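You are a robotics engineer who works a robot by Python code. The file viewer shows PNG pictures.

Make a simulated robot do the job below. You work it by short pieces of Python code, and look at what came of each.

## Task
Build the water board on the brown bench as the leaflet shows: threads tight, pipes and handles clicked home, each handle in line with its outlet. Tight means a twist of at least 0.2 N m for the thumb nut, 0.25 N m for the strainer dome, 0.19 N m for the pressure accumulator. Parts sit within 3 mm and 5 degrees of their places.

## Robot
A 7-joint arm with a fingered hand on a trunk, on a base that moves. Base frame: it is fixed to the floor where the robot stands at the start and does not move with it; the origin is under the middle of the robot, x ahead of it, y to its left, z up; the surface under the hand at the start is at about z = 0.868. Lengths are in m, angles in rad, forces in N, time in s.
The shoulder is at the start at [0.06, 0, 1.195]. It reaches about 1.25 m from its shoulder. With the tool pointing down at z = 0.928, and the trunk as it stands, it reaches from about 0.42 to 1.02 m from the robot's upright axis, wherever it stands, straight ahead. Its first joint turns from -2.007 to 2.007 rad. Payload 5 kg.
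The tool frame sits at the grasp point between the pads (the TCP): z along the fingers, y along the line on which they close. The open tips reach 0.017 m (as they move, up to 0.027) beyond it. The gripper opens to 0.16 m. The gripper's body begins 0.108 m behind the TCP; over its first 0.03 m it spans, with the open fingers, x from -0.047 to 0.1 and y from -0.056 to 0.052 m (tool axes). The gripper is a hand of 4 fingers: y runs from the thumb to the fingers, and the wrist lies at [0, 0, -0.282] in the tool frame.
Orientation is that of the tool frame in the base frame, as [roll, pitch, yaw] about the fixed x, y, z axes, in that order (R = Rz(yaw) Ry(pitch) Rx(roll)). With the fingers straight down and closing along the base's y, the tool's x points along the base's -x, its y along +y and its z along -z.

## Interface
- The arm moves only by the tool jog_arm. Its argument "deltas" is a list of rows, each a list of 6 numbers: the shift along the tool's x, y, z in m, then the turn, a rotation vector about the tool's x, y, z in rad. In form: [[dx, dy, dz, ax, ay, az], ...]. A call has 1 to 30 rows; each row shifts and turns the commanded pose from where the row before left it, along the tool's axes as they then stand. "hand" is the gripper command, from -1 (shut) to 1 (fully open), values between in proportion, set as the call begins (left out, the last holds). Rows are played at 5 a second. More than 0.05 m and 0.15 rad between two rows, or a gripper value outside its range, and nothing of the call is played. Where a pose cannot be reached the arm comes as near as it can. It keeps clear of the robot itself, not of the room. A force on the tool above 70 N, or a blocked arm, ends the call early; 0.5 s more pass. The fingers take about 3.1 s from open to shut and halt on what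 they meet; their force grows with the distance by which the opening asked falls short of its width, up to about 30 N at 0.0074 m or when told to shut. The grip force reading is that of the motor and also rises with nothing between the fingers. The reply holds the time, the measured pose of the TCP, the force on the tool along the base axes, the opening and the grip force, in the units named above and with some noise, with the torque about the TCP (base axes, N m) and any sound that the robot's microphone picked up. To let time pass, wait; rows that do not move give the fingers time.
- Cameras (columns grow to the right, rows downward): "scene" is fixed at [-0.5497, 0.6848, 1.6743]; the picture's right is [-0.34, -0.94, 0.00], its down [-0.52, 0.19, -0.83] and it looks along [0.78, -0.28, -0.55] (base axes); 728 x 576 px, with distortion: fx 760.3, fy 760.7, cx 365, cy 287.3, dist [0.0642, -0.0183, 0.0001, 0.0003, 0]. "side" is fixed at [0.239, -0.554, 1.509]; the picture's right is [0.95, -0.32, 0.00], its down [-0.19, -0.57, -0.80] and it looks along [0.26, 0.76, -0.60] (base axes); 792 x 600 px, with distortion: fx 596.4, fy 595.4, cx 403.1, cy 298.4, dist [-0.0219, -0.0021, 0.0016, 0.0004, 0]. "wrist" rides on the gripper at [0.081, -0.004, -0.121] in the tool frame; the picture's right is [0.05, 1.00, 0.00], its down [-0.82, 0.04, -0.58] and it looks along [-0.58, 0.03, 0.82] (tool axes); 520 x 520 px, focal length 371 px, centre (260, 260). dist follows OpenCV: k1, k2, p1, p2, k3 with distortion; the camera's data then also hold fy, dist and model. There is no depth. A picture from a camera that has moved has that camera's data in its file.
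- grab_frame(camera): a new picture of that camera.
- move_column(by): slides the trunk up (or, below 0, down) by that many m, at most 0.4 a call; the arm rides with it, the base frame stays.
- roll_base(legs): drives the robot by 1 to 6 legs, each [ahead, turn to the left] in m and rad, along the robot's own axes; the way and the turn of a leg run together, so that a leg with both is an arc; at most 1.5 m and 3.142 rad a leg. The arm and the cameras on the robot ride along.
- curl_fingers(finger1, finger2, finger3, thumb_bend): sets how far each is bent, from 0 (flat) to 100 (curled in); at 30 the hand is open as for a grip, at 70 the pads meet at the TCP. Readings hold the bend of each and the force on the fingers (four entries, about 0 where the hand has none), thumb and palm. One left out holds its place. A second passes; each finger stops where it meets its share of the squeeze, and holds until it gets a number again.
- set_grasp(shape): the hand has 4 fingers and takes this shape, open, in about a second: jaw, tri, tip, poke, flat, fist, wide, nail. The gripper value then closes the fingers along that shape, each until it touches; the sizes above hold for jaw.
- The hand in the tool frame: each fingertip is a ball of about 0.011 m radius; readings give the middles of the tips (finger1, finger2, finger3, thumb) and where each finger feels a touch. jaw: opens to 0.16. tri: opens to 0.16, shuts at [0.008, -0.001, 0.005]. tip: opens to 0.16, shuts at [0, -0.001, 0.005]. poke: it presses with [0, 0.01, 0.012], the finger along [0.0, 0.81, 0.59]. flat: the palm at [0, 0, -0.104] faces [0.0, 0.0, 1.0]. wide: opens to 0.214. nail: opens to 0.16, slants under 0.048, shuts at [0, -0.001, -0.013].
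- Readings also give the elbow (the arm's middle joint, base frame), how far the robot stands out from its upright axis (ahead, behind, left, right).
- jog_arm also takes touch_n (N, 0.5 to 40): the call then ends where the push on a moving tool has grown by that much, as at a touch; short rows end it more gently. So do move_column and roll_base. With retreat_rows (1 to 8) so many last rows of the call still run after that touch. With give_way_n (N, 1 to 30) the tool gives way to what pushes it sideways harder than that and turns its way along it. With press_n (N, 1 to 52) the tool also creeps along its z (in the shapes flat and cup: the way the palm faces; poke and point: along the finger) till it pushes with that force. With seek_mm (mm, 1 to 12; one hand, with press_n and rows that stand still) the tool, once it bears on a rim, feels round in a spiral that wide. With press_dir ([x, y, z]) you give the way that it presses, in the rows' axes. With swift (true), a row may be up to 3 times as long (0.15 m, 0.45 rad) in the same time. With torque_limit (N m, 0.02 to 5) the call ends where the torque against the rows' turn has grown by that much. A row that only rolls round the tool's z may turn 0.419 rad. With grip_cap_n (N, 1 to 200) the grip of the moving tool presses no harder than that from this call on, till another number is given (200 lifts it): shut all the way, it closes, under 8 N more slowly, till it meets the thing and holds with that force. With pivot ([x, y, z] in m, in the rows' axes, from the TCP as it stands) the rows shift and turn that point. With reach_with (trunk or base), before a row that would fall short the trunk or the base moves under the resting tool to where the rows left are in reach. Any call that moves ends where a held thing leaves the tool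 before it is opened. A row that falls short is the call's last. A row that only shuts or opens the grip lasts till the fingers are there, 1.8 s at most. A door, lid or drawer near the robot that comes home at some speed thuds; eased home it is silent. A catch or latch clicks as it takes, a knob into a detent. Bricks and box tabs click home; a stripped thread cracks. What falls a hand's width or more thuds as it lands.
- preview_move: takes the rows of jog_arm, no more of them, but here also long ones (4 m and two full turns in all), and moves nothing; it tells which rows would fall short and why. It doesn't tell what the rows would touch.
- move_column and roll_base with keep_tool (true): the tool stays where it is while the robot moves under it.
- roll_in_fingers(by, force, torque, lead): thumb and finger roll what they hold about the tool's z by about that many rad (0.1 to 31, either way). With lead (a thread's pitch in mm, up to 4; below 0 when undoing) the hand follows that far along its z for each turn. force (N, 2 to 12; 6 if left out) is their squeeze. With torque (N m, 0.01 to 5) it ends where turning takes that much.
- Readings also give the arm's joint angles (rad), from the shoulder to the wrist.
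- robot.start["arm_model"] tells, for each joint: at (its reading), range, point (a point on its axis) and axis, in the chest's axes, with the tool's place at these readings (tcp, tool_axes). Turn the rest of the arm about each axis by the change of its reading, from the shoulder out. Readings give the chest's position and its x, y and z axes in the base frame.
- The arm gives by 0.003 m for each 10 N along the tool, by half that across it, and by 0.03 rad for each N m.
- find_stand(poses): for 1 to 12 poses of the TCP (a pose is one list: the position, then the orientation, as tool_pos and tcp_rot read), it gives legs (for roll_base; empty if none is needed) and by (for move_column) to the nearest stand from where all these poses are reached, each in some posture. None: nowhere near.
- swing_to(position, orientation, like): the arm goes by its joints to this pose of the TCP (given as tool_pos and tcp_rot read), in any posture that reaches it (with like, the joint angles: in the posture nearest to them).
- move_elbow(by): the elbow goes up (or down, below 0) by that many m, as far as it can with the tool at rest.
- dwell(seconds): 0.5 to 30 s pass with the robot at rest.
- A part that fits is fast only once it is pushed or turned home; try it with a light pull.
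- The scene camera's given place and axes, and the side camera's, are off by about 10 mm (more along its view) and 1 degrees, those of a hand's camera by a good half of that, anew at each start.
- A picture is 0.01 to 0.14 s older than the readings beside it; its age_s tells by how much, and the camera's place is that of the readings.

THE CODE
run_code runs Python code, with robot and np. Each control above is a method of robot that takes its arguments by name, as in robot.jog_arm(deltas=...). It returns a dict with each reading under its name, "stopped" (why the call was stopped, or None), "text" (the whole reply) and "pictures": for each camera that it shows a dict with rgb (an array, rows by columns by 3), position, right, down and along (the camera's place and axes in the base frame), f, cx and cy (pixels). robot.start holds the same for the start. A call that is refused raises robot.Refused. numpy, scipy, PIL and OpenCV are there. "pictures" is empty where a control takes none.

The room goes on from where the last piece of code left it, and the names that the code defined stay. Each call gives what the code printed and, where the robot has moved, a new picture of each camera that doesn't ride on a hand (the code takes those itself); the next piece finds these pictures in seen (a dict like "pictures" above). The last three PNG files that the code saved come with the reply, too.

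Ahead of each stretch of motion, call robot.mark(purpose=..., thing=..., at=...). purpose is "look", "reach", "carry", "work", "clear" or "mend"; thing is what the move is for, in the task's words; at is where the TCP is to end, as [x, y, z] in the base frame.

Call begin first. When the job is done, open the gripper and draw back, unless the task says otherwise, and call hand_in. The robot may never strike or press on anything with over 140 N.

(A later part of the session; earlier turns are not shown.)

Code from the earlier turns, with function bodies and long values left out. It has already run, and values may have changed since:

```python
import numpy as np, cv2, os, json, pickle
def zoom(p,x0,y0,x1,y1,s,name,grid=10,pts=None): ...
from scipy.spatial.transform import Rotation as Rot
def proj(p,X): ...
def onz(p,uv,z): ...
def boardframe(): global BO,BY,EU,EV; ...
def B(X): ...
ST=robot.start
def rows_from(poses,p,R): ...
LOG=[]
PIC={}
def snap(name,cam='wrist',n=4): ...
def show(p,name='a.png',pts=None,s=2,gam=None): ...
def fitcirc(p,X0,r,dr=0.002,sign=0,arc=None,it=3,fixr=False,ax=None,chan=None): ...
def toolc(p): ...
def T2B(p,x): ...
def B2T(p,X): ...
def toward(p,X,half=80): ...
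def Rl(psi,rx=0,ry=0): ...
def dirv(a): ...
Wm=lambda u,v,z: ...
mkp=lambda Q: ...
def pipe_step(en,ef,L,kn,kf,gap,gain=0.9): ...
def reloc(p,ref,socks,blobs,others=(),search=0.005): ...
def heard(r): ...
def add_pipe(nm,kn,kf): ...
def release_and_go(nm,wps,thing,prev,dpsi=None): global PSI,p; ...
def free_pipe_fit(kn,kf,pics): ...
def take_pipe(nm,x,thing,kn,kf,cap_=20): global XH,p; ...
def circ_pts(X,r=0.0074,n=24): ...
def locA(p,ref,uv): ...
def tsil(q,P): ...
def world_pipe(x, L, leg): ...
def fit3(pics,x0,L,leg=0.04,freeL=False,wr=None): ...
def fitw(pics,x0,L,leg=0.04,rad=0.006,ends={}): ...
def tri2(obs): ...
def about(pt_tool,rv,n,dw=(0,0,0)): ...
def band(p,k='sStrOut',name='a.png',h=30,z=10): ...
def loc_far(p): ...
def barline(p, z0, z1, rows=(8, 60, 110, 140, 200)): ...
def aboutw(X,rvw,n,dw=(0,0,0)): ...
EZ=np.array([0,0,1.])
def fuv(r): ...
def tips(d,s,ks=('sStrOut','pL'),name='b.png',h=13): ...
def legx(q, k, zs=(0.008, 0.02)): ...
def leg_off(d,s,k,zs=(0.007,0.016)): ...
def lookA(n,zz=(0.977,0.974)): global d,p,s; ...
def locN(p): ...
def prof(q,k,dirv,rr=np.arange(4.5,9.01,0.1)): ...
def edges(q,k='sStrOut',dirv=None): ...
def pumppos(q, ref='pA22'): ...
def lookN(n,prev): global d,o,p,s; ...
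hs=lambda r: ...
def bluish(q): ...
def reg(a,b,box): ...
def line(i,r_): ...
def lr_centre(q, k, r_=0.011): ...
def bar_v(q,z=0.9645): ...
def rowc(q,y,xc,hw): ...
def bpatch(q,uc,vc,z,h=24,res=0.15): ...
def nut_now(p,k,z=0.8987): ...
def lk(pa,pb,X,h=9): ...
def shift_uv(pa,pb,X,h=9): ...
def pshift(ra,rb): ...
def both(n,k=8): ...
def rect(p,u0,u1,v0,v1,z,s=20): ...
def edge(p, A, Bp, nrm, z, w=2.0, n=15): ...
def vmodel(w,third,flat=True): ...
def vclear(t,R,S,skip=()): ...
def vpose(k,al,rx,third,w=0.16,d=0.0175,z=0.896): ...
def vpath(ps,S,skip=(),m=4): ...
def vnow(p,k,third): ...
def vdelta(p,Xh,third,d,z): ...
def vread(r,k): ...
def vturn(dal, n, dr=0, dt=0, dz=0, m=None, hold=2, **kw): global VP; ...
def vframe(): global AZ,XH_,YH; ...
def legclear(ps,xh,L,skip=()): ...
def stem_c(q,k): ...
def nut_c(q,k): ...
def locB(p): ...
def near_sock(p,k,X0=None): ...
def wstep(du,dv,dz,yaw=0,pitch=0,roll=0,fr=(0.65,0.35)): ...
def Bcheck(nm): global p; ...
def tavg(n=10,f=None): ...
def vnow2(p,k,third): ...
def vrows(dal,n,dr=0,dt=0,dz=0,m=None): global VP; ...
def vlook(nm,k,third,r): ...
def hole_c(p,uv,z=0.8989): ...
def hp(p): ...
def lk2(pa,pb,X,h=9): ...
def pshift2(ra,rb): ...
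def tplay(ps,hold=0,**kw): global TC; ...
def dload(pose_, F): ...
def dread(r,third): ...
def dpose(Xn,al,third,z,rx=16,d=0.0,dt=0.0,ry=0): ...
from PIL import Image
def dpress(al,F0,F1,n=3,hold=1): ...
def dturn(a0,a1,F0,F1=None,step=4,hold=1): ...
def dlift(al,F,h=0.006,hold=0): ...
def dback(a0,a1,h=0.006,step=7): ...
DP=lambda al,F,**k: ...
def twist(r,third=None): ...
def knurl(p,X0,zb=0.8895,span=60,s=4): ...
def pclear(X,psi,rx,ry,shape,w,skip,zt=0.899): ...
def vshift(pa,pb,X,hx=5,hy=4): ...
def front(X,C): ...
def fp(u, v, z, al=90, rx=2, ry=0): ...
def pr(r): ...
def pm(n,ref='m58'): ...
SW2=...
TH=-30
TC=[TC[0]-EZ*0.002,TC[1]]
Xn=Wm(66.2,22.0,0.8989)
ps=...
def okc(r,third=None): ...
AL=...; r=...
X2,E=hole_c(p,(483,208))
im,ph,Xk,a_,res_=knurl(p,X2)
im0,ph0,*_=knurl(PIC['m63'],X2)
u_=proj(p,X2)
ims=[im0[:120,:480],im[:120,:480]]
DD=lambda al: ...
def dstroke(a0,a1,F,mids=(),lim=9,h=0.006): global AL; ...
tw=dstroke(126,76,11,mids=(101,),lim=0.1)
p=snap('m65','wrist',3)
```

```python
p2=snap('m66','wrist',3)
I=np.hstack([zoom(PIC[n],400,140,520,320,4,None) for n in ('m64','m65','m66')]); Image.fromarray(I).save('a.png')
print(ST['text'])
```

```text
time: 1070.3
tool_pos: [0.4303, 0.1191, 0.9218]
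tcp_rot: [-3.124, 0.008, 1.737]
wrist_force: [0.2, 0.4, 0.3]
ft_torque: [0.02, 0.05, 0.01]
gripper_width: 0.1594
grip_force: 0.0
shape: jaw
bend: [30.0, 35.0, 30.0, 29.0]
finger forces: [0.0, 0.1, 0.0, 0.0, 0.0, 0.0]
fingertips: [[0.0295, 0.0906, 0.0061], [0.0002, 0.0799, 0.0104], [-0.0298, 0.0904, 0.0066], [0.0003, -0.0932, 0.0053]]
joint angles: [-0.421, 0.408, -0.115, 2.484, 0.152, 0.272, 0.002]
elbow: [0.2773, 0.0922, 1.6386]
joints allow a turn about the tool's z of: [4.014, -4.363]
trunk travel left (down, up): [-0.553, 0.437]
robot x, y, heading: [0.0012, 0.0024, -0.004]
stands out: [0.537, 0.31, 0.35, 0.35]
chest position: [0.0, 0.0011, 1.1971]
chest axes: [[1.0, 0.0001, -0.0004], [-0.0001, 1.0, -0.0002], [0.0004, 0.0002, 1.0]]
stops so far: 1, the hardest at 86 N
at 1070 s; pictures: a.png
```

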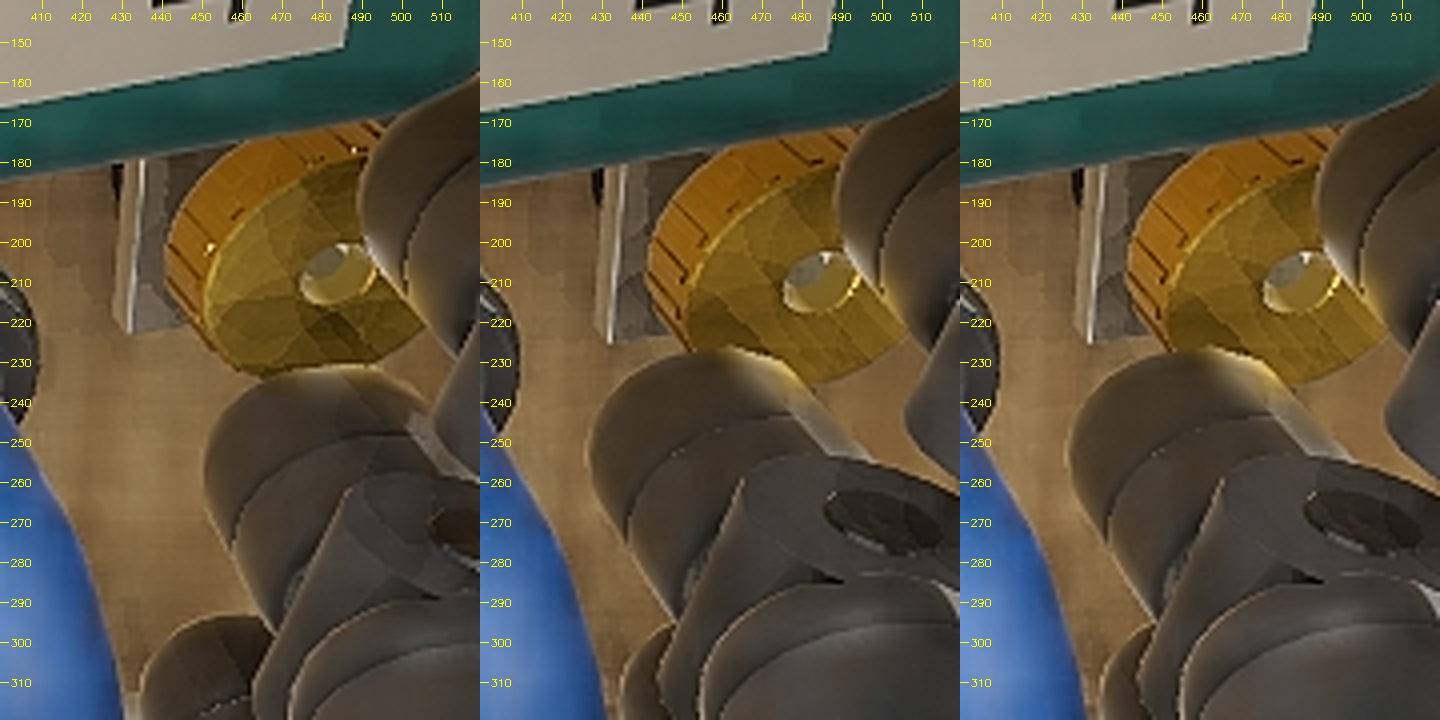

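```python
ps=dback(76,126,0.008); ps[-1]=(DP(126,0)[0]+EZ*0.005,ps[-1][1])
r=tplay(ps,0,show=False,hand=1.0); dread(r,TH); AL=126; print(r['bend'],r['fingertips'])
```

```text
al 126 tilt 0.8 Frad -0.1 Ftan 0.9 Fz 0.2 twist [-0.071, -0.071] [0.1, 0.1, 0.1] tip y [90.6 90. ] touch [None, None] z 0.9133 []
[30.0, 30.0, 30.0, 28.0] [[0.0295, 0.0906, 0.0061], [0.0003, 0.09, 0.0074], [-0.0298, 0.0904, 0.0066], [0.0, -0.0929, 0.0041]]
at 1072 s; pictures: scene, side
```

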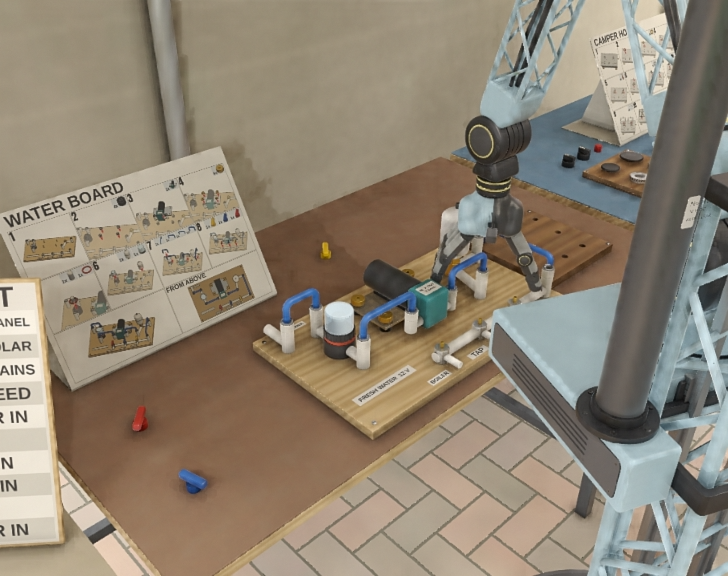

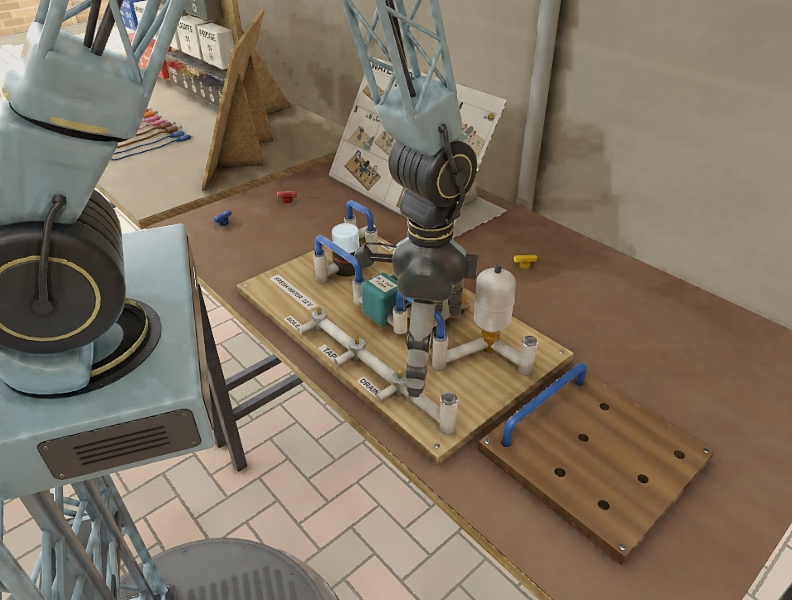

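```python
DK={'ry':-2.0,'rx':0.5}
def dstroke(a0,a1,F,mids=(),lim=9,h=0.007,step=4):
    global AL
    r=tplay((dback(AL,a0,h) if AL!=a0 else [])+[DP(a0,0),DP(a0,F*0.5),DP(a0,F)],1,show=False,hand=1.0); dread(r,TH); AL=a0; tw=0
    for a_ in list(mids)+[a1]:
        if not okc(r) or tw>lim: break
        r=dturn(AL,a_,F,step=step,hold=3); AL=a_; tw=twist(r)
    dlift(AL,F,h); return tw
tw=dstroke(126,76,9,mids=(101,),lim=0.1)
p=snap('m67','wrist',3); print(AL,tw,knurl(p,Wm(66,23,0))[1:3])
```

```text
al 126 tilt 1.0 Frad -3.2 Ftan 0.8 Fz 10.6 twist [0.001, 0.001] [2.3, 8.5, 0.0] tip y [91.1 90.7] touch [[25.1, 90.2, 13.4], [-0.2, 91.1, 14.5]] z 0.9063 []
al 101 tilt 1.0 Frad 0.7 Ftan 2.1 Fz 9.2 twist [-0.02, 0.022] [1.6, 9.0, 0.0] tip y [91.1 93.3] touch [[24.3, 91.7, 12.9], [0.2, 92.6, 14.1]] z 0.9070 []
al 76 tilt 0.9 Frad 5.0 Ftan 1.8 Fz 9.7 twist [0.06, 0.106] [1.9, 10.2, 0.0] tip y [89.9 91.6] touch [[25.4, 89.2, 12.7], [0.6, 89.8, 14.0]] z 0.9074 []
al 76 tilt 0.9 Frad 0.5 Ftan -0.1 Fz 0.4 twist [-0.016, -0.016] [0.0, 0.0, 0.0] tip y [90.3 82.9] touch [None, None] z 0.9132 []
76 0.10615363079143111 (np.float64(13.087733039555832), array([0.5152, 0.1488, 0.8895]))
at 1079 s; pictures: scene, side
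```

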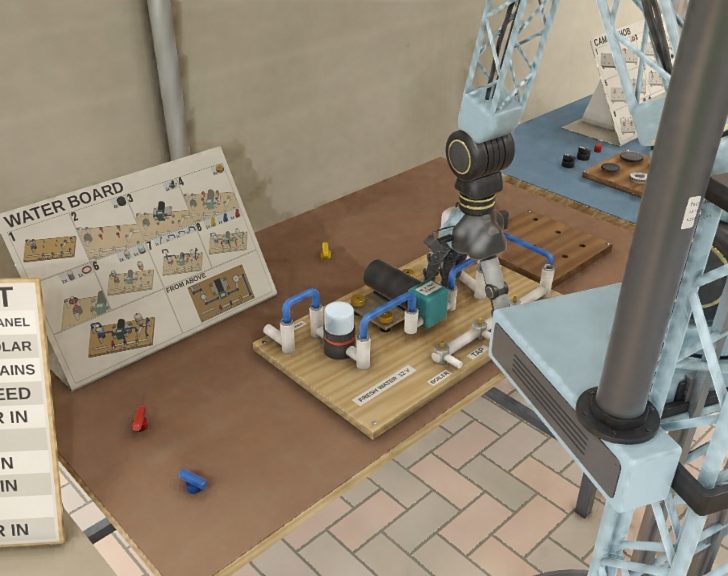

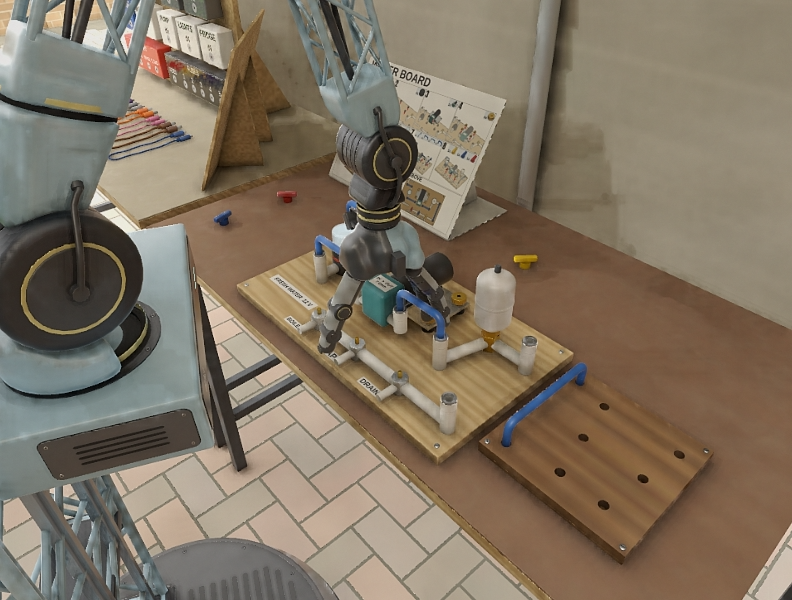

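```python
DK={'ry':-1.5,'rx':0.5,'dt':-0.0015}
def dtight(a0,amin,F,goal=0.255,steps=(12,10,8,7,7,6),h=0.007):
    global AL
    r=tplay((dback(AL,a0,h) if AL!=a0 else [])+[DP(a0,0),DP(a0,F*0.3),DP(a0,F*0.6),DP(a0,F*0.85),DP(a0,F)],1,show=False,hand=1.0); dread(r,TH); AL=a0; tws=[]
    for s_ in steps:
        if not okc(r) or not 0.6*F<r['wrist_force'][2]<1.6*F or AL-s_<amin: break
        r=dturn(AL,AL-s_,F,step=3.5,hold=3); AL-=s_; tws.append(round(twist(r),3))
        if tws[-1]>goal: break
    t_,R_=DP(AL,0); r=tplay([DP(AL,F*0.6),DP(AL,F*0.25),(t_+EZ*0.002,R_),(t_+EZ*(h+0.002),R_)],0,show=False); dread(r,TH)
    return tws
tws=dtight(126,76,23)
p=snap('m68','wrist',3); print(AL,tws); show(p,'a.png',pts=[])
```

```text
al 126 tilt 1.4 Frad -3.5 Ftan 3.0 Fz 26.3 twist [-0.152, -0.152] [12.4, 16.1, 0.0] tip y [91.3 95.5] touch [[24.6, 90.9, 11.3], [2.4, 94.1, 11.1]] z 0.9045 []
al 115 tilt 1.2 Frad 1.6 Ftan 5.0 Fz 24.7 twist [0.089, 0.037] [12.5, 18.0, 0.0] tip y [90. 94.] touch [[24.2, 89.0, 10.8], [2.0, 92.2, 12.2]] z 0.9057 []
al 105 tilt 1.2 Frad 3.7 Ftan 4.0 Fz 25.1 twist [0.084, 0.109] [10.0, 22.0, 0.0] tip y [89.8 93.2] touch [[23.8, 88.8, 10.9], [2.3, 91.0, 11.6]] z 0.9051 []
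al 97 tilt 1.1 Frad 6.2 Ftan 3.0 Fz 25.9 twist [0.24, 0.17] [8.3, 23.2, 0.0] tip y [89.9 90.8] touch [[24.7, 90.0, 10.9], [3.5, 89.4, 12.5]] z 0.9047 []
al 90 tilt 0.8 Frad 7.8 Ftan 2.7 Fz 25.7 twist [0.154, 0.096] [7.7, 22.9, 0.0] tip y [90.  90.8] touch [[24.5, 90.6, 12.5], [3.3, 88.1, 12.6]] z 0.9060 []
al 82 tilt 2.8 Frad 3.8 Ftan -3.8 Fz 18.4 twist [-0.087, 0.117] [11.4, 13.6, 0.0] tip y [100.9  73. ] touch [[26.4, 97.0, 6.0], [5.9, 83.0, 12.0]] z 0.8993 []
al 82 tilt 1.1 Frad -0.8 Ftan 0.2 Fz 1.2 twist [-0.061, -0.061] [0.0, 0.0, 0.0] tip y [86.7 91.9] touch [None, None] z 0.9178 []
82 [0.037, 0.109, 0.17, 0.096, 0.117]
at 1092 s; pictures: scene, side, a.png
```

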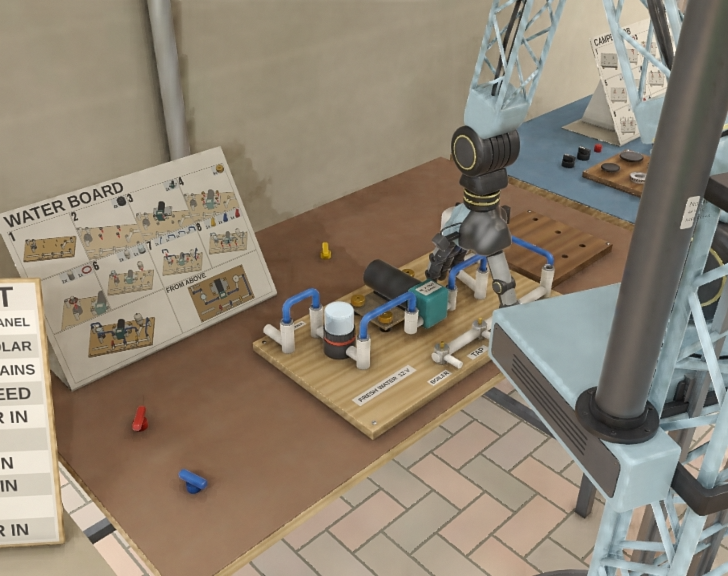

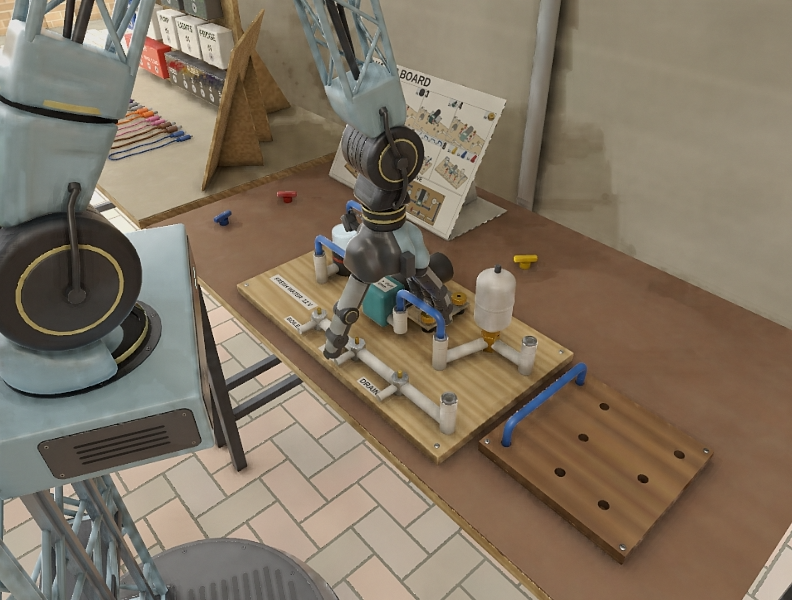

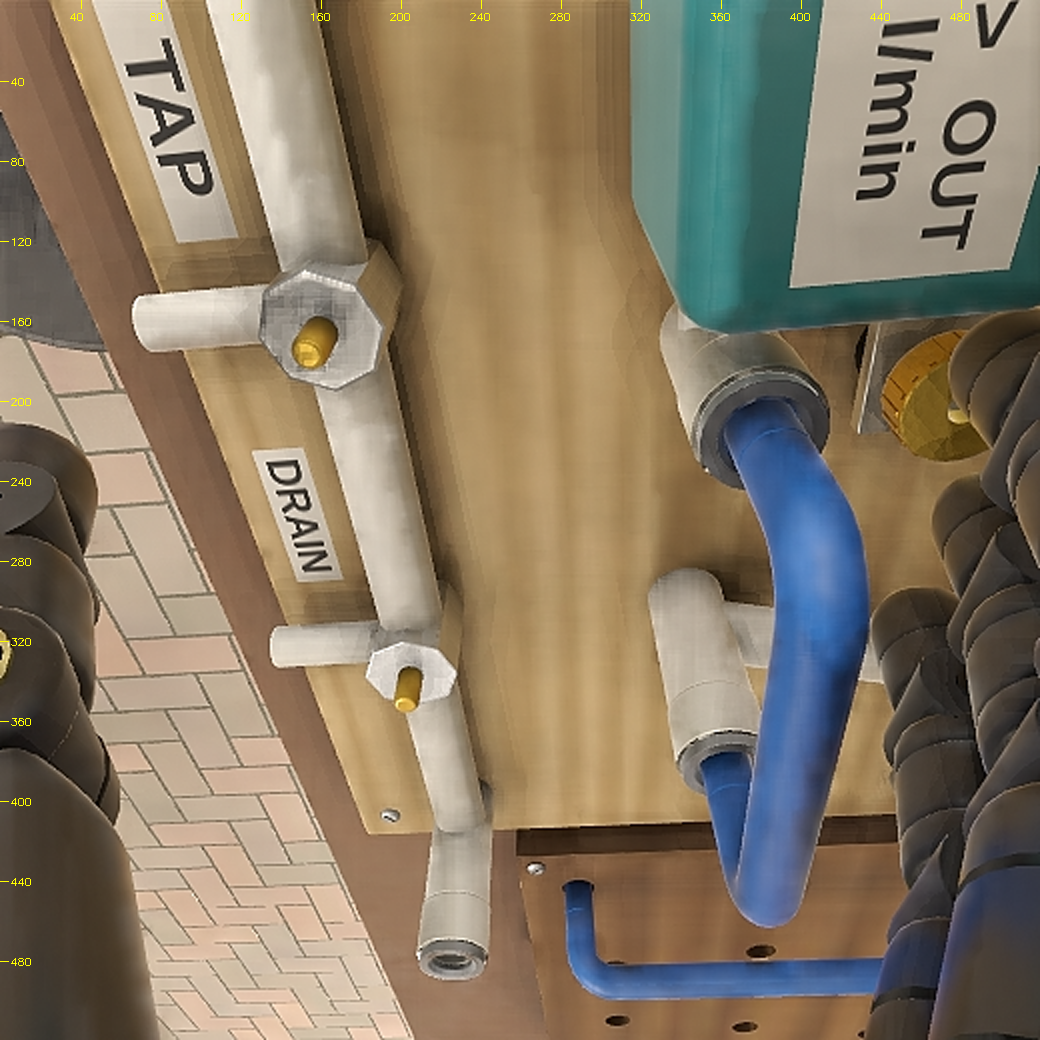

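```python
def knurl4(p,X0,zb=0.8895,span=70,s=4,arc=(-40,75)):
    X0=np.r_[X0[:2],zb]; a=toward(p,X0,0)[0]
    Xr,r2,res2,E2=fitcirc(p,X0,0.0127,dr=0.0025,chan=(-0.3,-1,1.2),it=5,arc=(a+arc[0],a+arc[1]),fixr=True)
    ang=np.arange(40,190,1/s); zz=np.arange(0.901,0.888,-0.0001)[:130]
    X=Xr[None,None,:]+0.0127*np.stack([np.cos(np.radians(ang)),np.sin(np.radians(ang)),0*ang],-1)[None]; X=np.repeat(X,len(zz),0); X[...,2]=zz[:,None]
    uv=proj(p,X).astype(np.float32); im=cv2.remap(p['rgb'],uv[...,0],uv[...,1],cv2.INTER_CUBIC).copy()
    for a2 in range(40,190,10): cv2.line(im,((a2-40)*s,120),((a2-40)*s,130),(255,0,255),1); cv2.putText(im,str(a2),((a2-40)*s+1,128),0,0.3,(255,0,255),1)
    return im,a,Xr
ims=[]
for n in ('m15','m63','m64','m65','m67','m68'):
    im,a_,Xk=knurl4(PIC[n],Wm(66,23,0),arc=(-15,75)); print(n,round(a_),np.round(B(Xk),1)); ims.append(im)
Image.fromarray(cv2.resize(np.vstack(ims),None,fx=1.8,fy=1.3)).save('a.png')
pm('m68','m63')
```

```text
m15 92 [ 67.1  23.7 889.5]
m63 168 [ 66.8  23.9 889.5]
m64 154 [ 65.4  23.  889.5]
m65 154 [ 67.4  22.8 889.5]
m67 153 [ 65.4  22.7 889.5]
m68 160 [ 67.3  23.  889.5]
[-0.   -0.05  0.93] [-0.01 -0.02  1.  ] [-0.1  -0.05  1.  ] [-0.03 -0.03  1.  ] [-0.02  0.    1.  ] [-0.05 -0.04  0.99]
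at 1092 s; pictures: a.png
```

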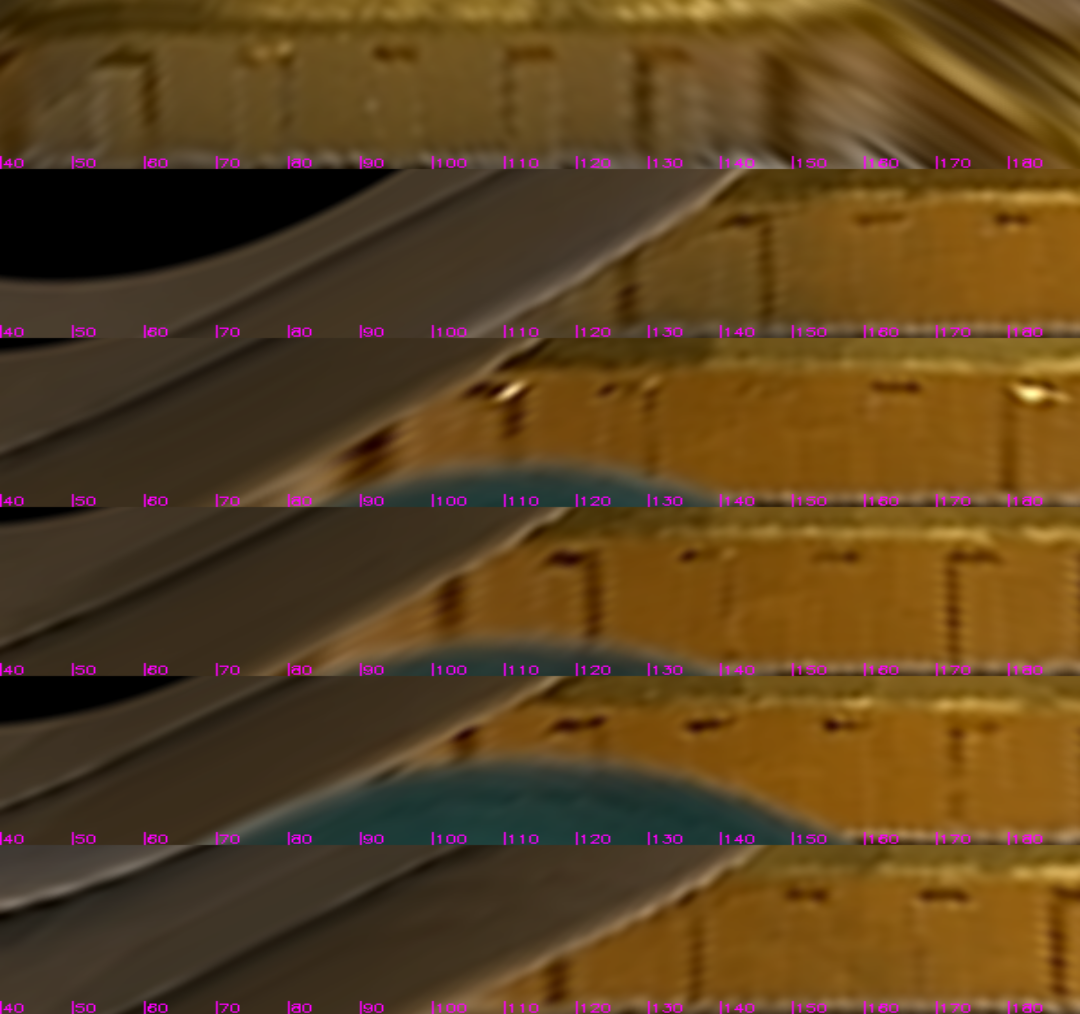

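```python
out=[]
for i,e in enumerate(LOG):
    s_=line(i,e)
    try:
        F=np.array(e.get('mean force',e['wrist_force']))
    except Exception: continue
    if np.linalg.norm(F)>14 and e['time']<1000: out.append(s_+' Fuv(%.0f,%.0f,%.0f) ff%s tc%s'%(F@EU,F@EV,F[2],e['finger forces'][:5],[np.round(np.array(x)*1000).astype(int).tolist() if x is not None else None for x in (e.get('touch') or [])]))
print('\n'.join(out[:70]))
```

```text
125 t419 (-22,-37,938) psi139 tilt17 tip w159 g0 F11 Tz-0.25  Fuv(-3,13,11) ff[0.0, 0.0, 0.1, 0.1, 16.0] tc[None, None, None, [-4, -88, 13]]
136 t440 (-68,23,910) psi83 tilt11 tip w13 g24 F18 Tz0.19  Fuv(1,-2,18) ff[0.0, 19.3, 0.0, 0.1, 54.2] tc[None, [-5, 11, 17], None, [-2, -11, 13]]
156 t476 (-68,22,911) psi80 tilt2 tip w17 g30 F16 Tz0.15  Fuv(-2,-4,16) ff[0.0, 29.2, 0.0, 0.0, 24.4] tc[None, [2, 10, 12], None, [-3, -14, 14]]
162 t489 (11,18,916) psi20 tilt7 tip w160 g0 F0 Tz0.86  Fuv(-20,-8,1) ff[0.0, 23.1, 0.1, 0.0, 0.0] tc[None, [-3, 90, 5], None, None]
163 t490 (9,21,915) psi20 tilt7 tip w160 g0 F-0 Tz1.09  Fuv(-27,-11,1) ff[0.0, 28.1, 0.1, 0.0, 0.0] tc[None, [-2, 88, 5], None, None]
164 t491 (8,21,914) psi20 tilt7 tip w160 g0 F0 Tz1.05  Fuv(-30,-11,0) ff[0.0, 30.0, 0.0, 0.1, 0.0] tc[None, [1, 88, 5], None, None]
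183 t552 (-5,9,916) psi28 tilt9 tip w160 g0 F2 Tz-0.17  Fuv(15,1,1) ff[0.0, 0.0, 0.0, 0.0, 15.4] tc[None, None, None, [-4, -85, 3]]
185 t558 (-4,11,918) psi28 tilt9 tip w160 g0 F3 Tz0.21  Fuv(20,6,3) ff[0.1, 0.0, 0.0, 0.1, 21.6] tc[None, None, None, [0, -86, 5]]
186 t560 (-4,7,916) psi28 tilt8 tip w160 g0 F6 Tz0.13  Fuv(25,5,6) ff[0.1, 0.0, 0.1, 0.0, 25.0] tc[None, None, None, [-1, -84, 4]]
187 t561 (-7,5,915) psi28 tilt8 tip w160 g0 F4 Tz0.01  Fuv(26,3,5) ff[0.1, 0.0, 0.0, 0.0, 24.9] tc[None, None, None, [-3, -86, 3]]
188 t563 (-17,-4,916) psi26 tilt9 tip w160 g0 F4 Tz-1.15  Fuv(15,-12,4) ff[0.1, 0.1, 0.0, 0.0, 14.3] tc[None, None, None, [-10, -85, 3]]
189 t566 (-9,14,915) psi28 tilt9 tip w160 g0 F3 Tz0.16  Fuv(17,4,2) ff[0.0, 0.0, 0.1, 0.1, 23.6] tc[None, None, None, [-1, -90, 1]]
190 t568 (-9,9,914) psi27 tilt8 tip w160 g0 F4 Tz-0.35  Fuv(30,-1,4) ff[0.1, 0.1, 0.0, 0.0, 30.9] tc[None, None, None, [-3, -86, 2]]
191 t569 (-13,5,912) psi27 tilt8 tip w160 g0 F3 Tz-0.45  Fuv(37,-1,4) ff[0.1, 0.0, 0.1, 0.1, 34.3] tc[None, None, None, [-4, -89, 2]]
192 t570 (-34,0,918) psi28 tilt8 tip w159 g0 F17 Tz-0.33  Fuv(-3,-6,17) ff[0.0, 0.1, 0.0, 0.1, 20.7] tc[None, None, None, [-9, -93, 9]]
286 t797 (-130,-26,980) psi-68 tilt1 jaw w8 g26 F13 Tz-0.03  Fuv(-25,2,13) ff[10.6, 9.7, 8.6, 0.0, 28.3] tc[[30, 6, 6], [0, 7, 5], [-29, 7, 7], [0, -5, 4]]
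287 t799 (-130,-25,978) psi-68 tilt1 jaw w8 g26 F17 Tz0.00  Fuv(-30,2,18) ff[10.5, 10.0, 9.5, 0.0, 29.9] tc[[30, 7, 6], [0, 7, 6], [-30, 7, 6], [0, -5, 4]]
288 t800 (-131,-27,971) psi-67 tilt1 jaw w8 g26 F12 Tz0.06  Fuv(-23,1,12) ff[9.0, 9.9, 10.2, 0.0, 29.1] tc[[29, 7, 7], [0, 7, 5], [-30, 7, 4], [0, -5, 4]]
302 t817 (-107,-26,966) psi-68 tilt0 jaw w12 g24 F14 Tz-0.02  Fuv(4,-0,14) ff[7.2, 7.8, 7.3, 0.0, 24.1] tc[[30, 6, 3], [0, 5, 4], [-30, 5, 4], [0, -7, 2]]
303 t817 (-107,-26,966) psi-68 tilt0 jaw w12 g24 F17 Tz0.02  Fuv(4,-0,17) ff[7.4, 8.1, 7.5, 0.0, 25.4] tc[[30, 5, 3], [0, 5, 4], [-30, 5, 4], [0, -7, 2]]
304 t818 (-109,-27,966) psi-68 tilt0 jaw w12 g24 F20 Tz0.03  Fuv(4,-0,19) ff[7.6, 8.2, 7.5, 0.1, 26.2] tc[[30, 5, 3], [0, 5, 4], [-30, 5, 4], [0, -7, 2]]
305 t819 (-109,-27,965) psi-68 tilt0 jaw w12 g24 F22 Tz0.01  Fuv(2,1,22) ff[8.0, 8.6, 7.8, 0.1, 26.8] tc[[30, 5, 3], [0, 5, 3], [-30, 5, 2], [0, -5, 2]]
306 t819 (-109,-27,965) psi-68 tilt0 jaw w12 g24 F22 Tz-0.02  Fuv(4,-1,23) ff[7.7, 8.4, 7.8, 0.0, 28.0] tc[[30, 6, 3], [0, 6, 3], [-30, 6, 4], [0, -6, 2]]
330 t863 (-8,51,925) psi24 tilt1 jaw w51 g0 F14 Tz0.01  Fuv(-13,-3,21) ff[0.0, 0.1, 0.0, 0.1, 0.0] tc[]
335 t875 (5,-27,924) psi-129 tilt13 jaw w159 g0 F-3 Tz-0.28  Fuv(15,9,-2) ff[10.4, 9.6, 0.0, 0.1, 0.0] tc[[26, 88, 5], [6, 89, 5], None, None]
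336 t877 (31,-46,924) psi-106 tilt12 jaw w160 g0 F-2 Tz-1.32  Fuv(24,14,-1) ff[20.0, 22.3, 0.0, 0.1, 0.0] tc[[25, 90, 4], [6, 86, 7], None, None]
343 t890 (-52,-52,928) psi-46 tilt14 jaw w160 g0 F-2 Tz-0.20  Fuv(-0,22,-2) ff[0.1, 15.6, 13.1, 0.0, 0.0] tc[None, [-3, 87, 7], [-24, 84, 8], None]
366 t928 (98,-25,968) psi-66 tilt1 jaw w7 g22 F16 Tz-0.01  Fuv(0,-1,15) ff[6.9, 6.9, 6.3, 0.0, 22.7] tc[[30, 5, 5], [0, 5, 4], [-30, 5, 6], [0, -7, 3]]
392 t978 (-53,-52,924) psi-46 tilt14 jaw w160 g0 F-1 Tz0.59  Fuv(-10,15,-1) ff[0.0, 12.5, 9.1, 0.0, 0.0] tc[None, [-6, 86, 6], [-25, 86, 6], None]
393 t980 (-88,-49,924) psi-73 tilt14 jaw w160 g0 F-0 Tz0.52  Fuv(-1,21,0) ff[0.0, 14.2, 10.4, 0.1, 0.0] tc[None, [-5, 86, 7], [-25, 85, 5], None]
399 t996 (-40,-52,938) psi-36 tilt16 jaw w160 g0 F16 Tz0.15  Fuv(-1,-3,16) ff[0.1, 13.0, 2.9, 0.0, 0.0] tc[None, [-3, 90, 13], [-26, 89, 14], None]
at 1092 s; pictures: none, as the robot has not moved
```

```python
FX={0:0.03,1:0.0,2:-0.03}
S1=dict(fi=0,al=90,rx=5,ry=-6,z=0.909)
def sp(th,r_,F,off=(0,0),dz=0):
    R=Rl(S1['al']-156.7,S1['rx'],S1['ry']); x_=FX[S1['fi']]
    c=np.r_[Xn[:2]+r_*dirv(th-66.7)[:2],S1['z']+dz]+(off[0]*EU+off[1]*EV)/1000
    t_=c-R@np.array([x_,0.091,0.006])
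    return t_-EZ*0.00068*F,R@Rot.from_rotvec([0.0034*F,-0.037*x_*F,0]).as_matrix()
for off in ((0,0),(5,2),(10,4)): print(off,vclear(*sp(122,0.0105,0,off,dz=-0.004),SW2,('stNR',)),vclear(*sp(122,0.0105,0,off,dz=-0.004),SW2,('stNR','plate')))
p=PIC['m68']; Xk=knurl4(p,Wm(66,23,0),arc=(-15,75))[2]
tcm=TC[0]+TC[1]@np.array([0.03,0.091,0.006]); pm_=T2B(p,[0.03,0.091,0.006]); print(np.round(B(tcm),1),np.round(B(pm_),1),np.round(B(Xk),1),np.round(B(Xk+tcm-pm_),1))
a0,A0=TC; b0,B0=sp(122,0.0105,0,dz=0.003)
ps=[(a0*(1-k)+b0*k+EZ*0.003*np.sin(np.pi*k),A0@Rot.from_rotvec(Rot.from_matrix(A0.T@B0).as_rotvec()*k).as_matrix()) for k in (0.15,0.4,0.65,0.87,1)]
vpath(ps,SW2,('stNR',)); print([np.round(B(t_+R_@np.array([0.03,0.091,0.006])),1) for t_,R_ in ps]); print(np.round(np.abs(np.array(rows_from(ps,*TC))).max(0),4))
```

```text
(0, 0) (8.8, 'acc', (-30, 98, -16)) (8.8, 'acc', (-30, 98, -16))
(5, 2) (3.5, 'acc', (-30, 98, -16)) (3.5, 'acc', (-30, 98, -16))
(10, 4) (-1.9, 'acc', (-30, 98, -16)) (-1.9, 'acc', (-30, 98, -16))
[ 53.3  27.3 917.1] [ 51.7  25.4 919.3] [ 67.3  23.  889.5] [ 68.9  24.9 887.3]
clearance (8.8, 'acc', (-30, 98, -16))
[array([ 54.3,  28. , 917.7]), array([ 56.1,  29.1, 918. ]), array([ 57.9,  29.9, 916.5]), array([ 59.6,  30.6, 913.9]), array([ 60.6,  30.9, 912. ])]
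[0.0047 0.0024 0.0024 0.0173 0.0213 0.035 ]
at 1092 s; pictures: none, as the robot has not moved
```

```python
S1['al']=80; Xn=Wm(67.7,23.0,0.8989)
for off in ((0,0),(10,3)): print(off,vclear(*sp(112,0.010,0,off,dz=-0.004),SW2,('stNR',)))
a0,A0=TC; b0,B0=sp(112,0.010,0,dz=0.002)
ps=[(a0*(1-k)+b0*k+EZ*0.002*np.sin(np.pi*k),A0@Rot.from_rotvec(Rot.from_matrix(A0.T@B0).as_rotvec()*k).as_matrix()) for k in (0.2,0.5,0.8,1)]
vpath(ps,SW2,('stNR',))
r=tplay(ps,1,show=False,hand=1.0); pr(r)
def slook(nm,r=None,ims=None):
    q=snap(nm,'wrist',3); fi=S1['fi']
    im,a_,Xk=knurl4(q,np.r_[Xn[:2],0],arc=S1.get('arc',(-15,75)))
    rr=ST if r is None else r
    tip=np.array(rr['fingertips'][fi]); tip[0]=FX[fi]; c=T2B(q,tip); d_=B(c)-B(Xk)
    s_='tip angle %.0f r %.1f z %.4f y %.1f'%(np.degrees(np.arctan2(d_[1],d_[0])),np.hypot(*d_[:2]),c[2],tip[1]*1000)
    F=np.array(rr.get('mean force',rr['wrist_force'])); tw=None
    tc=(rr.get('touch') or [None]*4)[fi]
    if tc is not None:
        e_=B(T2B(q,tc))-B(Xk); tw=(d_[0]*(F@EV)-d_[1]*(F@EU))/1000
        s_+=' | contact angle %.0f r %.1f | twist(tip) %.3f twist(contact) %.3f twist(T) %.3f'%(np.degrees(np.arctan2(e_[1],e_[0])),np.hypot(*e_[:2]),tw,(e_[0]*(F@EV)-e_[1]*(F@EU))/1000,(np.array(rr['ft_torque'])-np.cross(Xk-toolc(q)[0],F))[2])
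    print(s_,np.round(B(Xk)[:2],1)); KIM.append(im)
    Image.fromarray(cv2.resize(np.vstack(KIM[-6:]),None,fx=1.8,fy=1.3)).save('b.png')
    u_=proj(q,np.r_[Xk[:2],0.895]); zoom(q,u_[0]-55,u_[1]-50,u_[0]+55,u_[1]+60,7,'a.png')
    return tw,d_
KIM=[ims[-1]]; slook('m69',r)
```

```text
(0, 0) (9.7, 'plate', (30, 91, 6))
(10, 3) (0.0, 'acc', (-30, 98, -16))
clearance (9.8, 'acc', (-30, 98, -16))
Fu 0.4 Fv -0.5 Fz -0.2 [0.0, 0.0, 0.0, 0.0, 0.1, 0.0] None None
tip angle 124 r 7.8 z 0.9123 y 89.2 [65.8 23.1]
at 1094 s; pictures: scene, side, b.png, a.png
```

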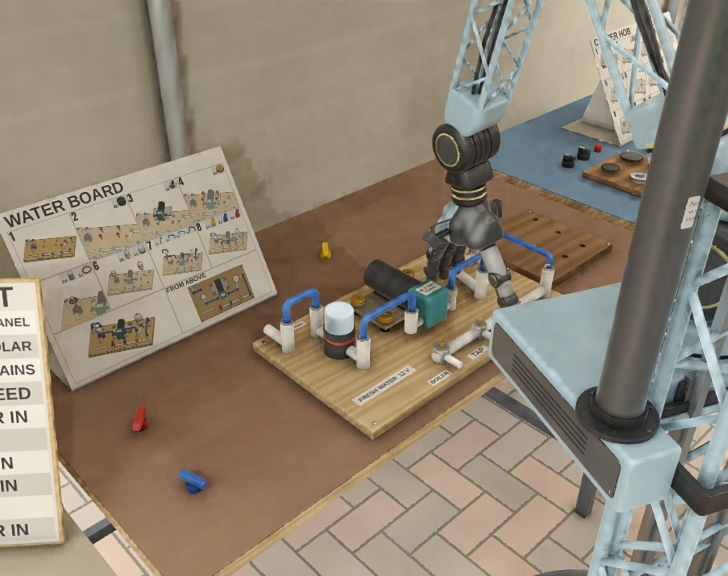

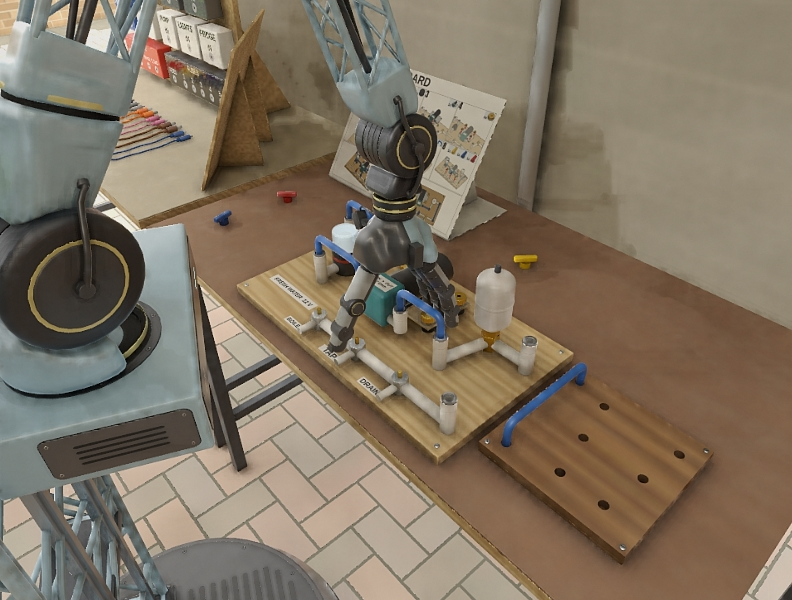

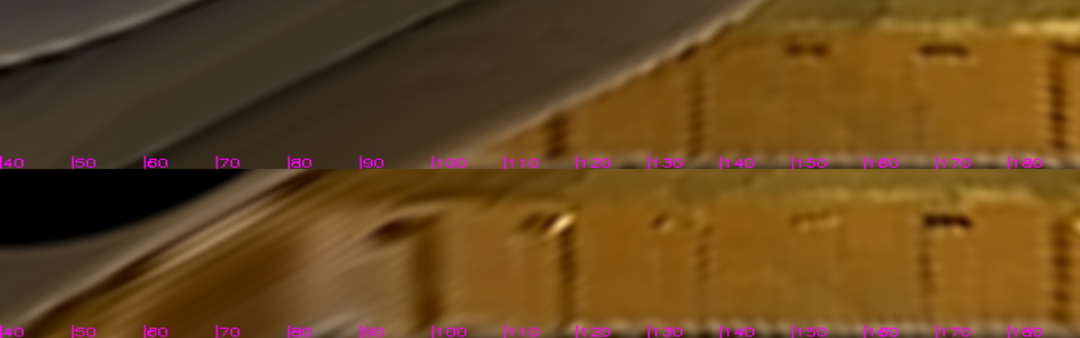

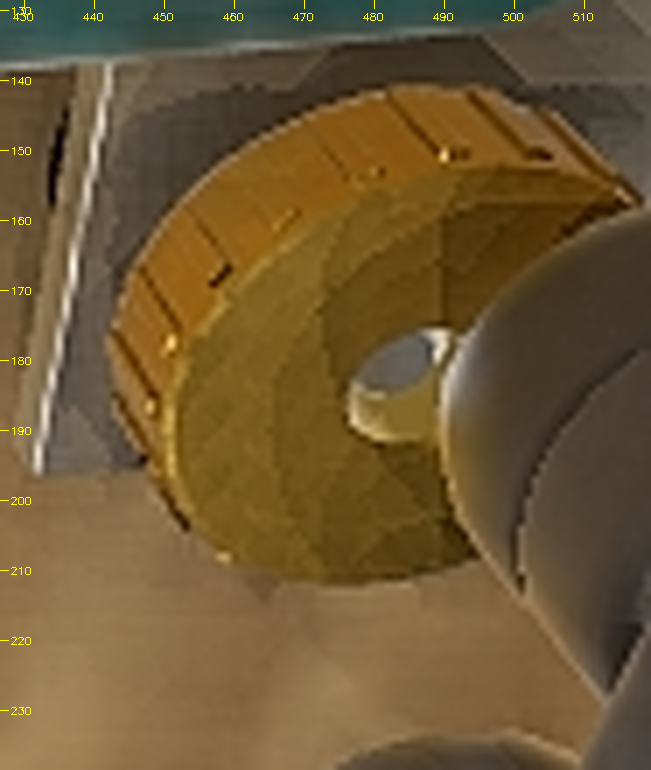

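```python
Xn=Wm(67.5,25.5,0.8989)
r=tplay([sp(112,0.010,0,dz=0.0015),sp(112,0.010,0),sp(112,0.010,6),sp(112,0.010,12)],2,show=False); pr(r); tw,d_=slook('m70',r)
assert 8.5<np.hypot(*d_[:2])<12 and r['touch'][0][1]<0.095
r=tplay([sp(112,0.010,17,(0.5,0)),sp(112,0.010,22,(1.5,0)),sp(112,0.010,26,(2.5,0.3)),sp(112,0.010,29,(3.5,0.5))],2,show=False); pr(r); tw,d_=slook('m71',r)
```

```text
Fu 0.4 Fv -4.1 Fz 17.2 [18.0, 0.0, 0.0, 0.0, 0.0, 0.0] [[0.031, 0.0915, 0.0139], None, None, None] None
tip angle 121 r 13.1 z 0.9057 y 92.2 | contact angle 127 r 12.2 | twist(tip) 0.024 twist(contact) 0.026 twist(T) 0.031 [67.5 23.5]
Traceback (most recent call last):
  File "code460", line 3, in <module>
    assert 8.5<np.hypot(*d_[:2])<12 and r['touch'][0][1]<0.095
           ^^^^^^^^^^^^^^^^^^^^^^^^^^^^^^^^^^^^^^^^^^^^^^^^^^^
AssertionError
at 1095 s; pictures: scene, side, b.png, a.png
```

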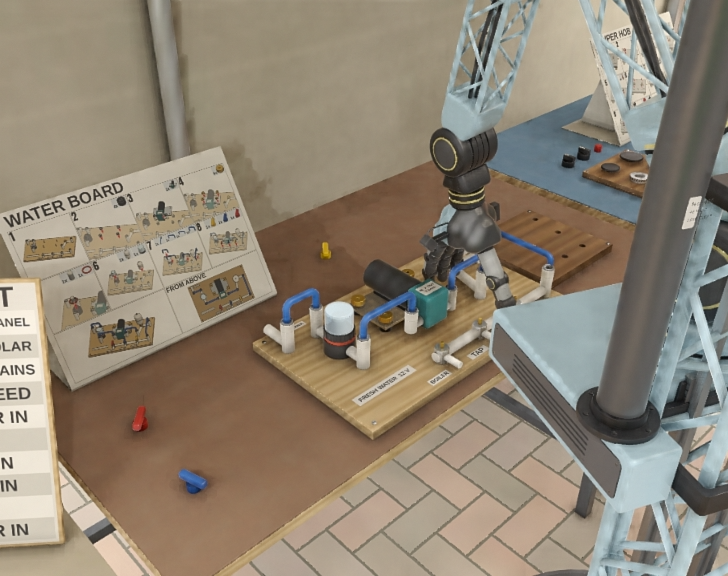

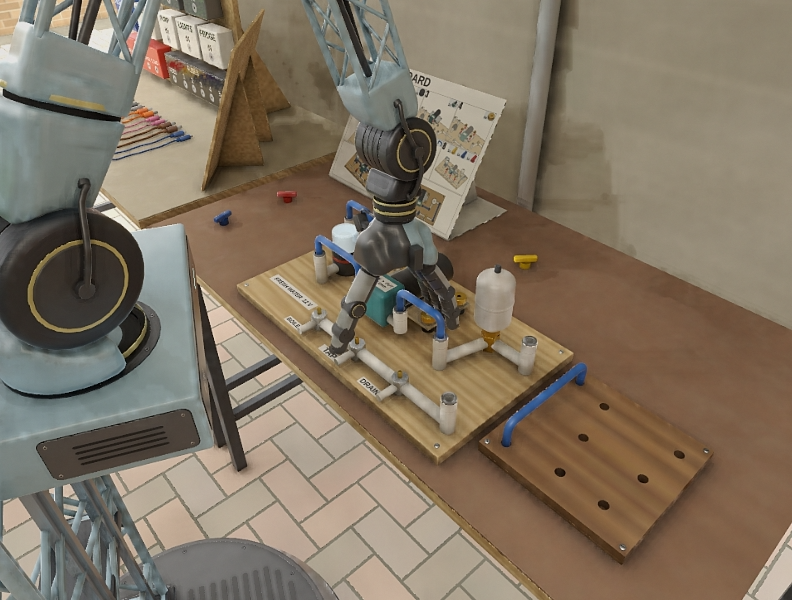

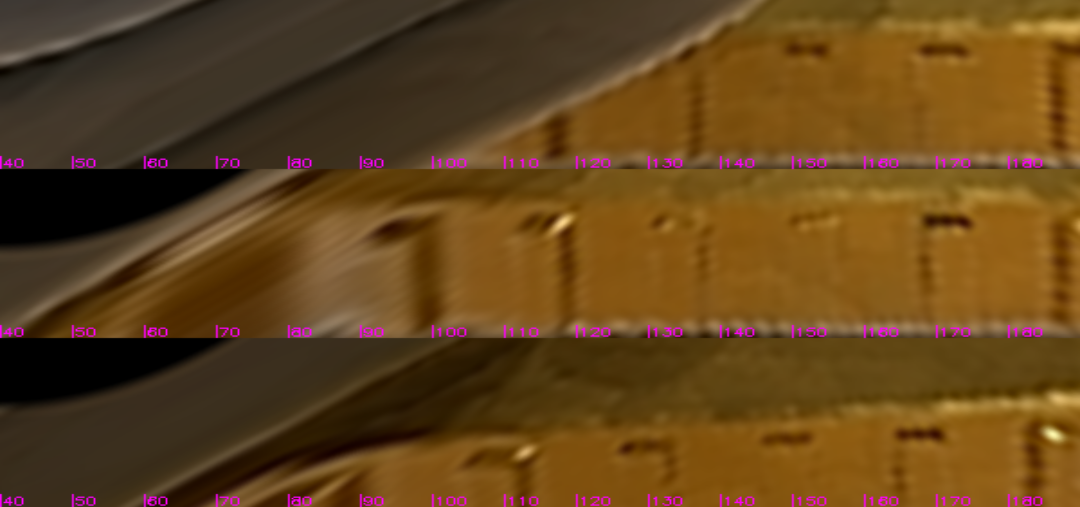

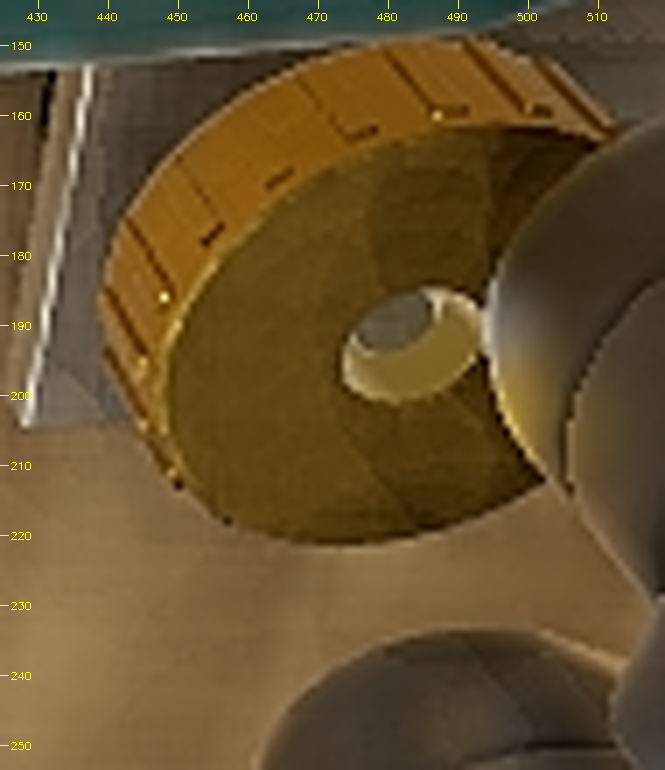

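```python
def nutfit(q,X0,zt=0.8987):
    X0=np.r_[X0[:2],zt]; a=toward(q,X0,0)[0]
    X1=fitcirc(q,np.r_[X0[:2],0.8895],0.0127,dr=0.004,chan=(-0.3,-1,1.2),it=6,arc=(a-15,a+75),fixr=True)[0]
    X1=fitcirc(q,X1,0.0127,dr=0.0015,chan=(-0.3,-1,1.2),it=4,arc=(a-30,a+75),fixr=True)
    X2=fitcirc(q,np.r_[X1[0][:2],zt],0.0123,dr=0.0015,chan=(-0.3,-1,1.2),it=4,arc=(a+110,a+165),fixr=True)
    # both arcs together, heights free by one common offset
    from scipy.optimize import least_squares
    def res(x):
        o=[]
        for E,z_,r_ in ((X1[3],0.8895,0.0127),(X2[3],zt-0.0004,0.0124)):
            P_=np.array([onz(q,e,z_+x[2]) for e in E]); o.append(np.hypot(*(P_[:,:2]-x[:2]).T)-r_)
        return np.r_[np.concatenate(o)*1000,x[2]*30]
    s_=least_squares(res,np.r_[X1[0][:2],0],loss='soft_l1',f_scale=0.15,x_scale=1e-3)
    return np.r_[s_.x[:2],zt+s_.x[2]],np.r_[X1[3],X2[3]],float(np.median(np.abs(s_.fun)))
for n in ('m69','m70'):
    q=PIC[n]; X0=onz(q,(483.5,192.5) if n=='m70' else (485,183.5),0.8987); X3,E,e_=nutfit(q,X0); tip=np.array(q['tips'][0]); tip[0]=0.03; d_=B(T2B(q,tip))-B(X3); dh=B(T2B(q,tip))-B(X0)
    print(n,np.round(B(X0),1),np.round(B(X3),1),round(e_,2),'tip',np.round(d_,1),np.round(dh,1),np.round(B2T(q,X3)*1000,1))
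u_=proj(q,X3); zoom(q,u_[0]-55,u_[1]-50,u_[0]+55,u_[1]+60,7,'a.png',pts=list(E)+[u_])
```

```text
m69 [ 65.6  22.7 898.7] [ 64.9  22.4 900.7] 0.07 tip [-3.4  7.2 11.6] [-4.2  6.8 13.6] [26.6 83.9 18.4]
m70 [ 64.6  22.5 898.7] [ 64.   22.  900.4] 0.11 tip [-3.4 12.7  5.4] [-3.9 12.2  7. ] [25.1 80.9 13.2]
at 1095 s; pictures: a.png
```

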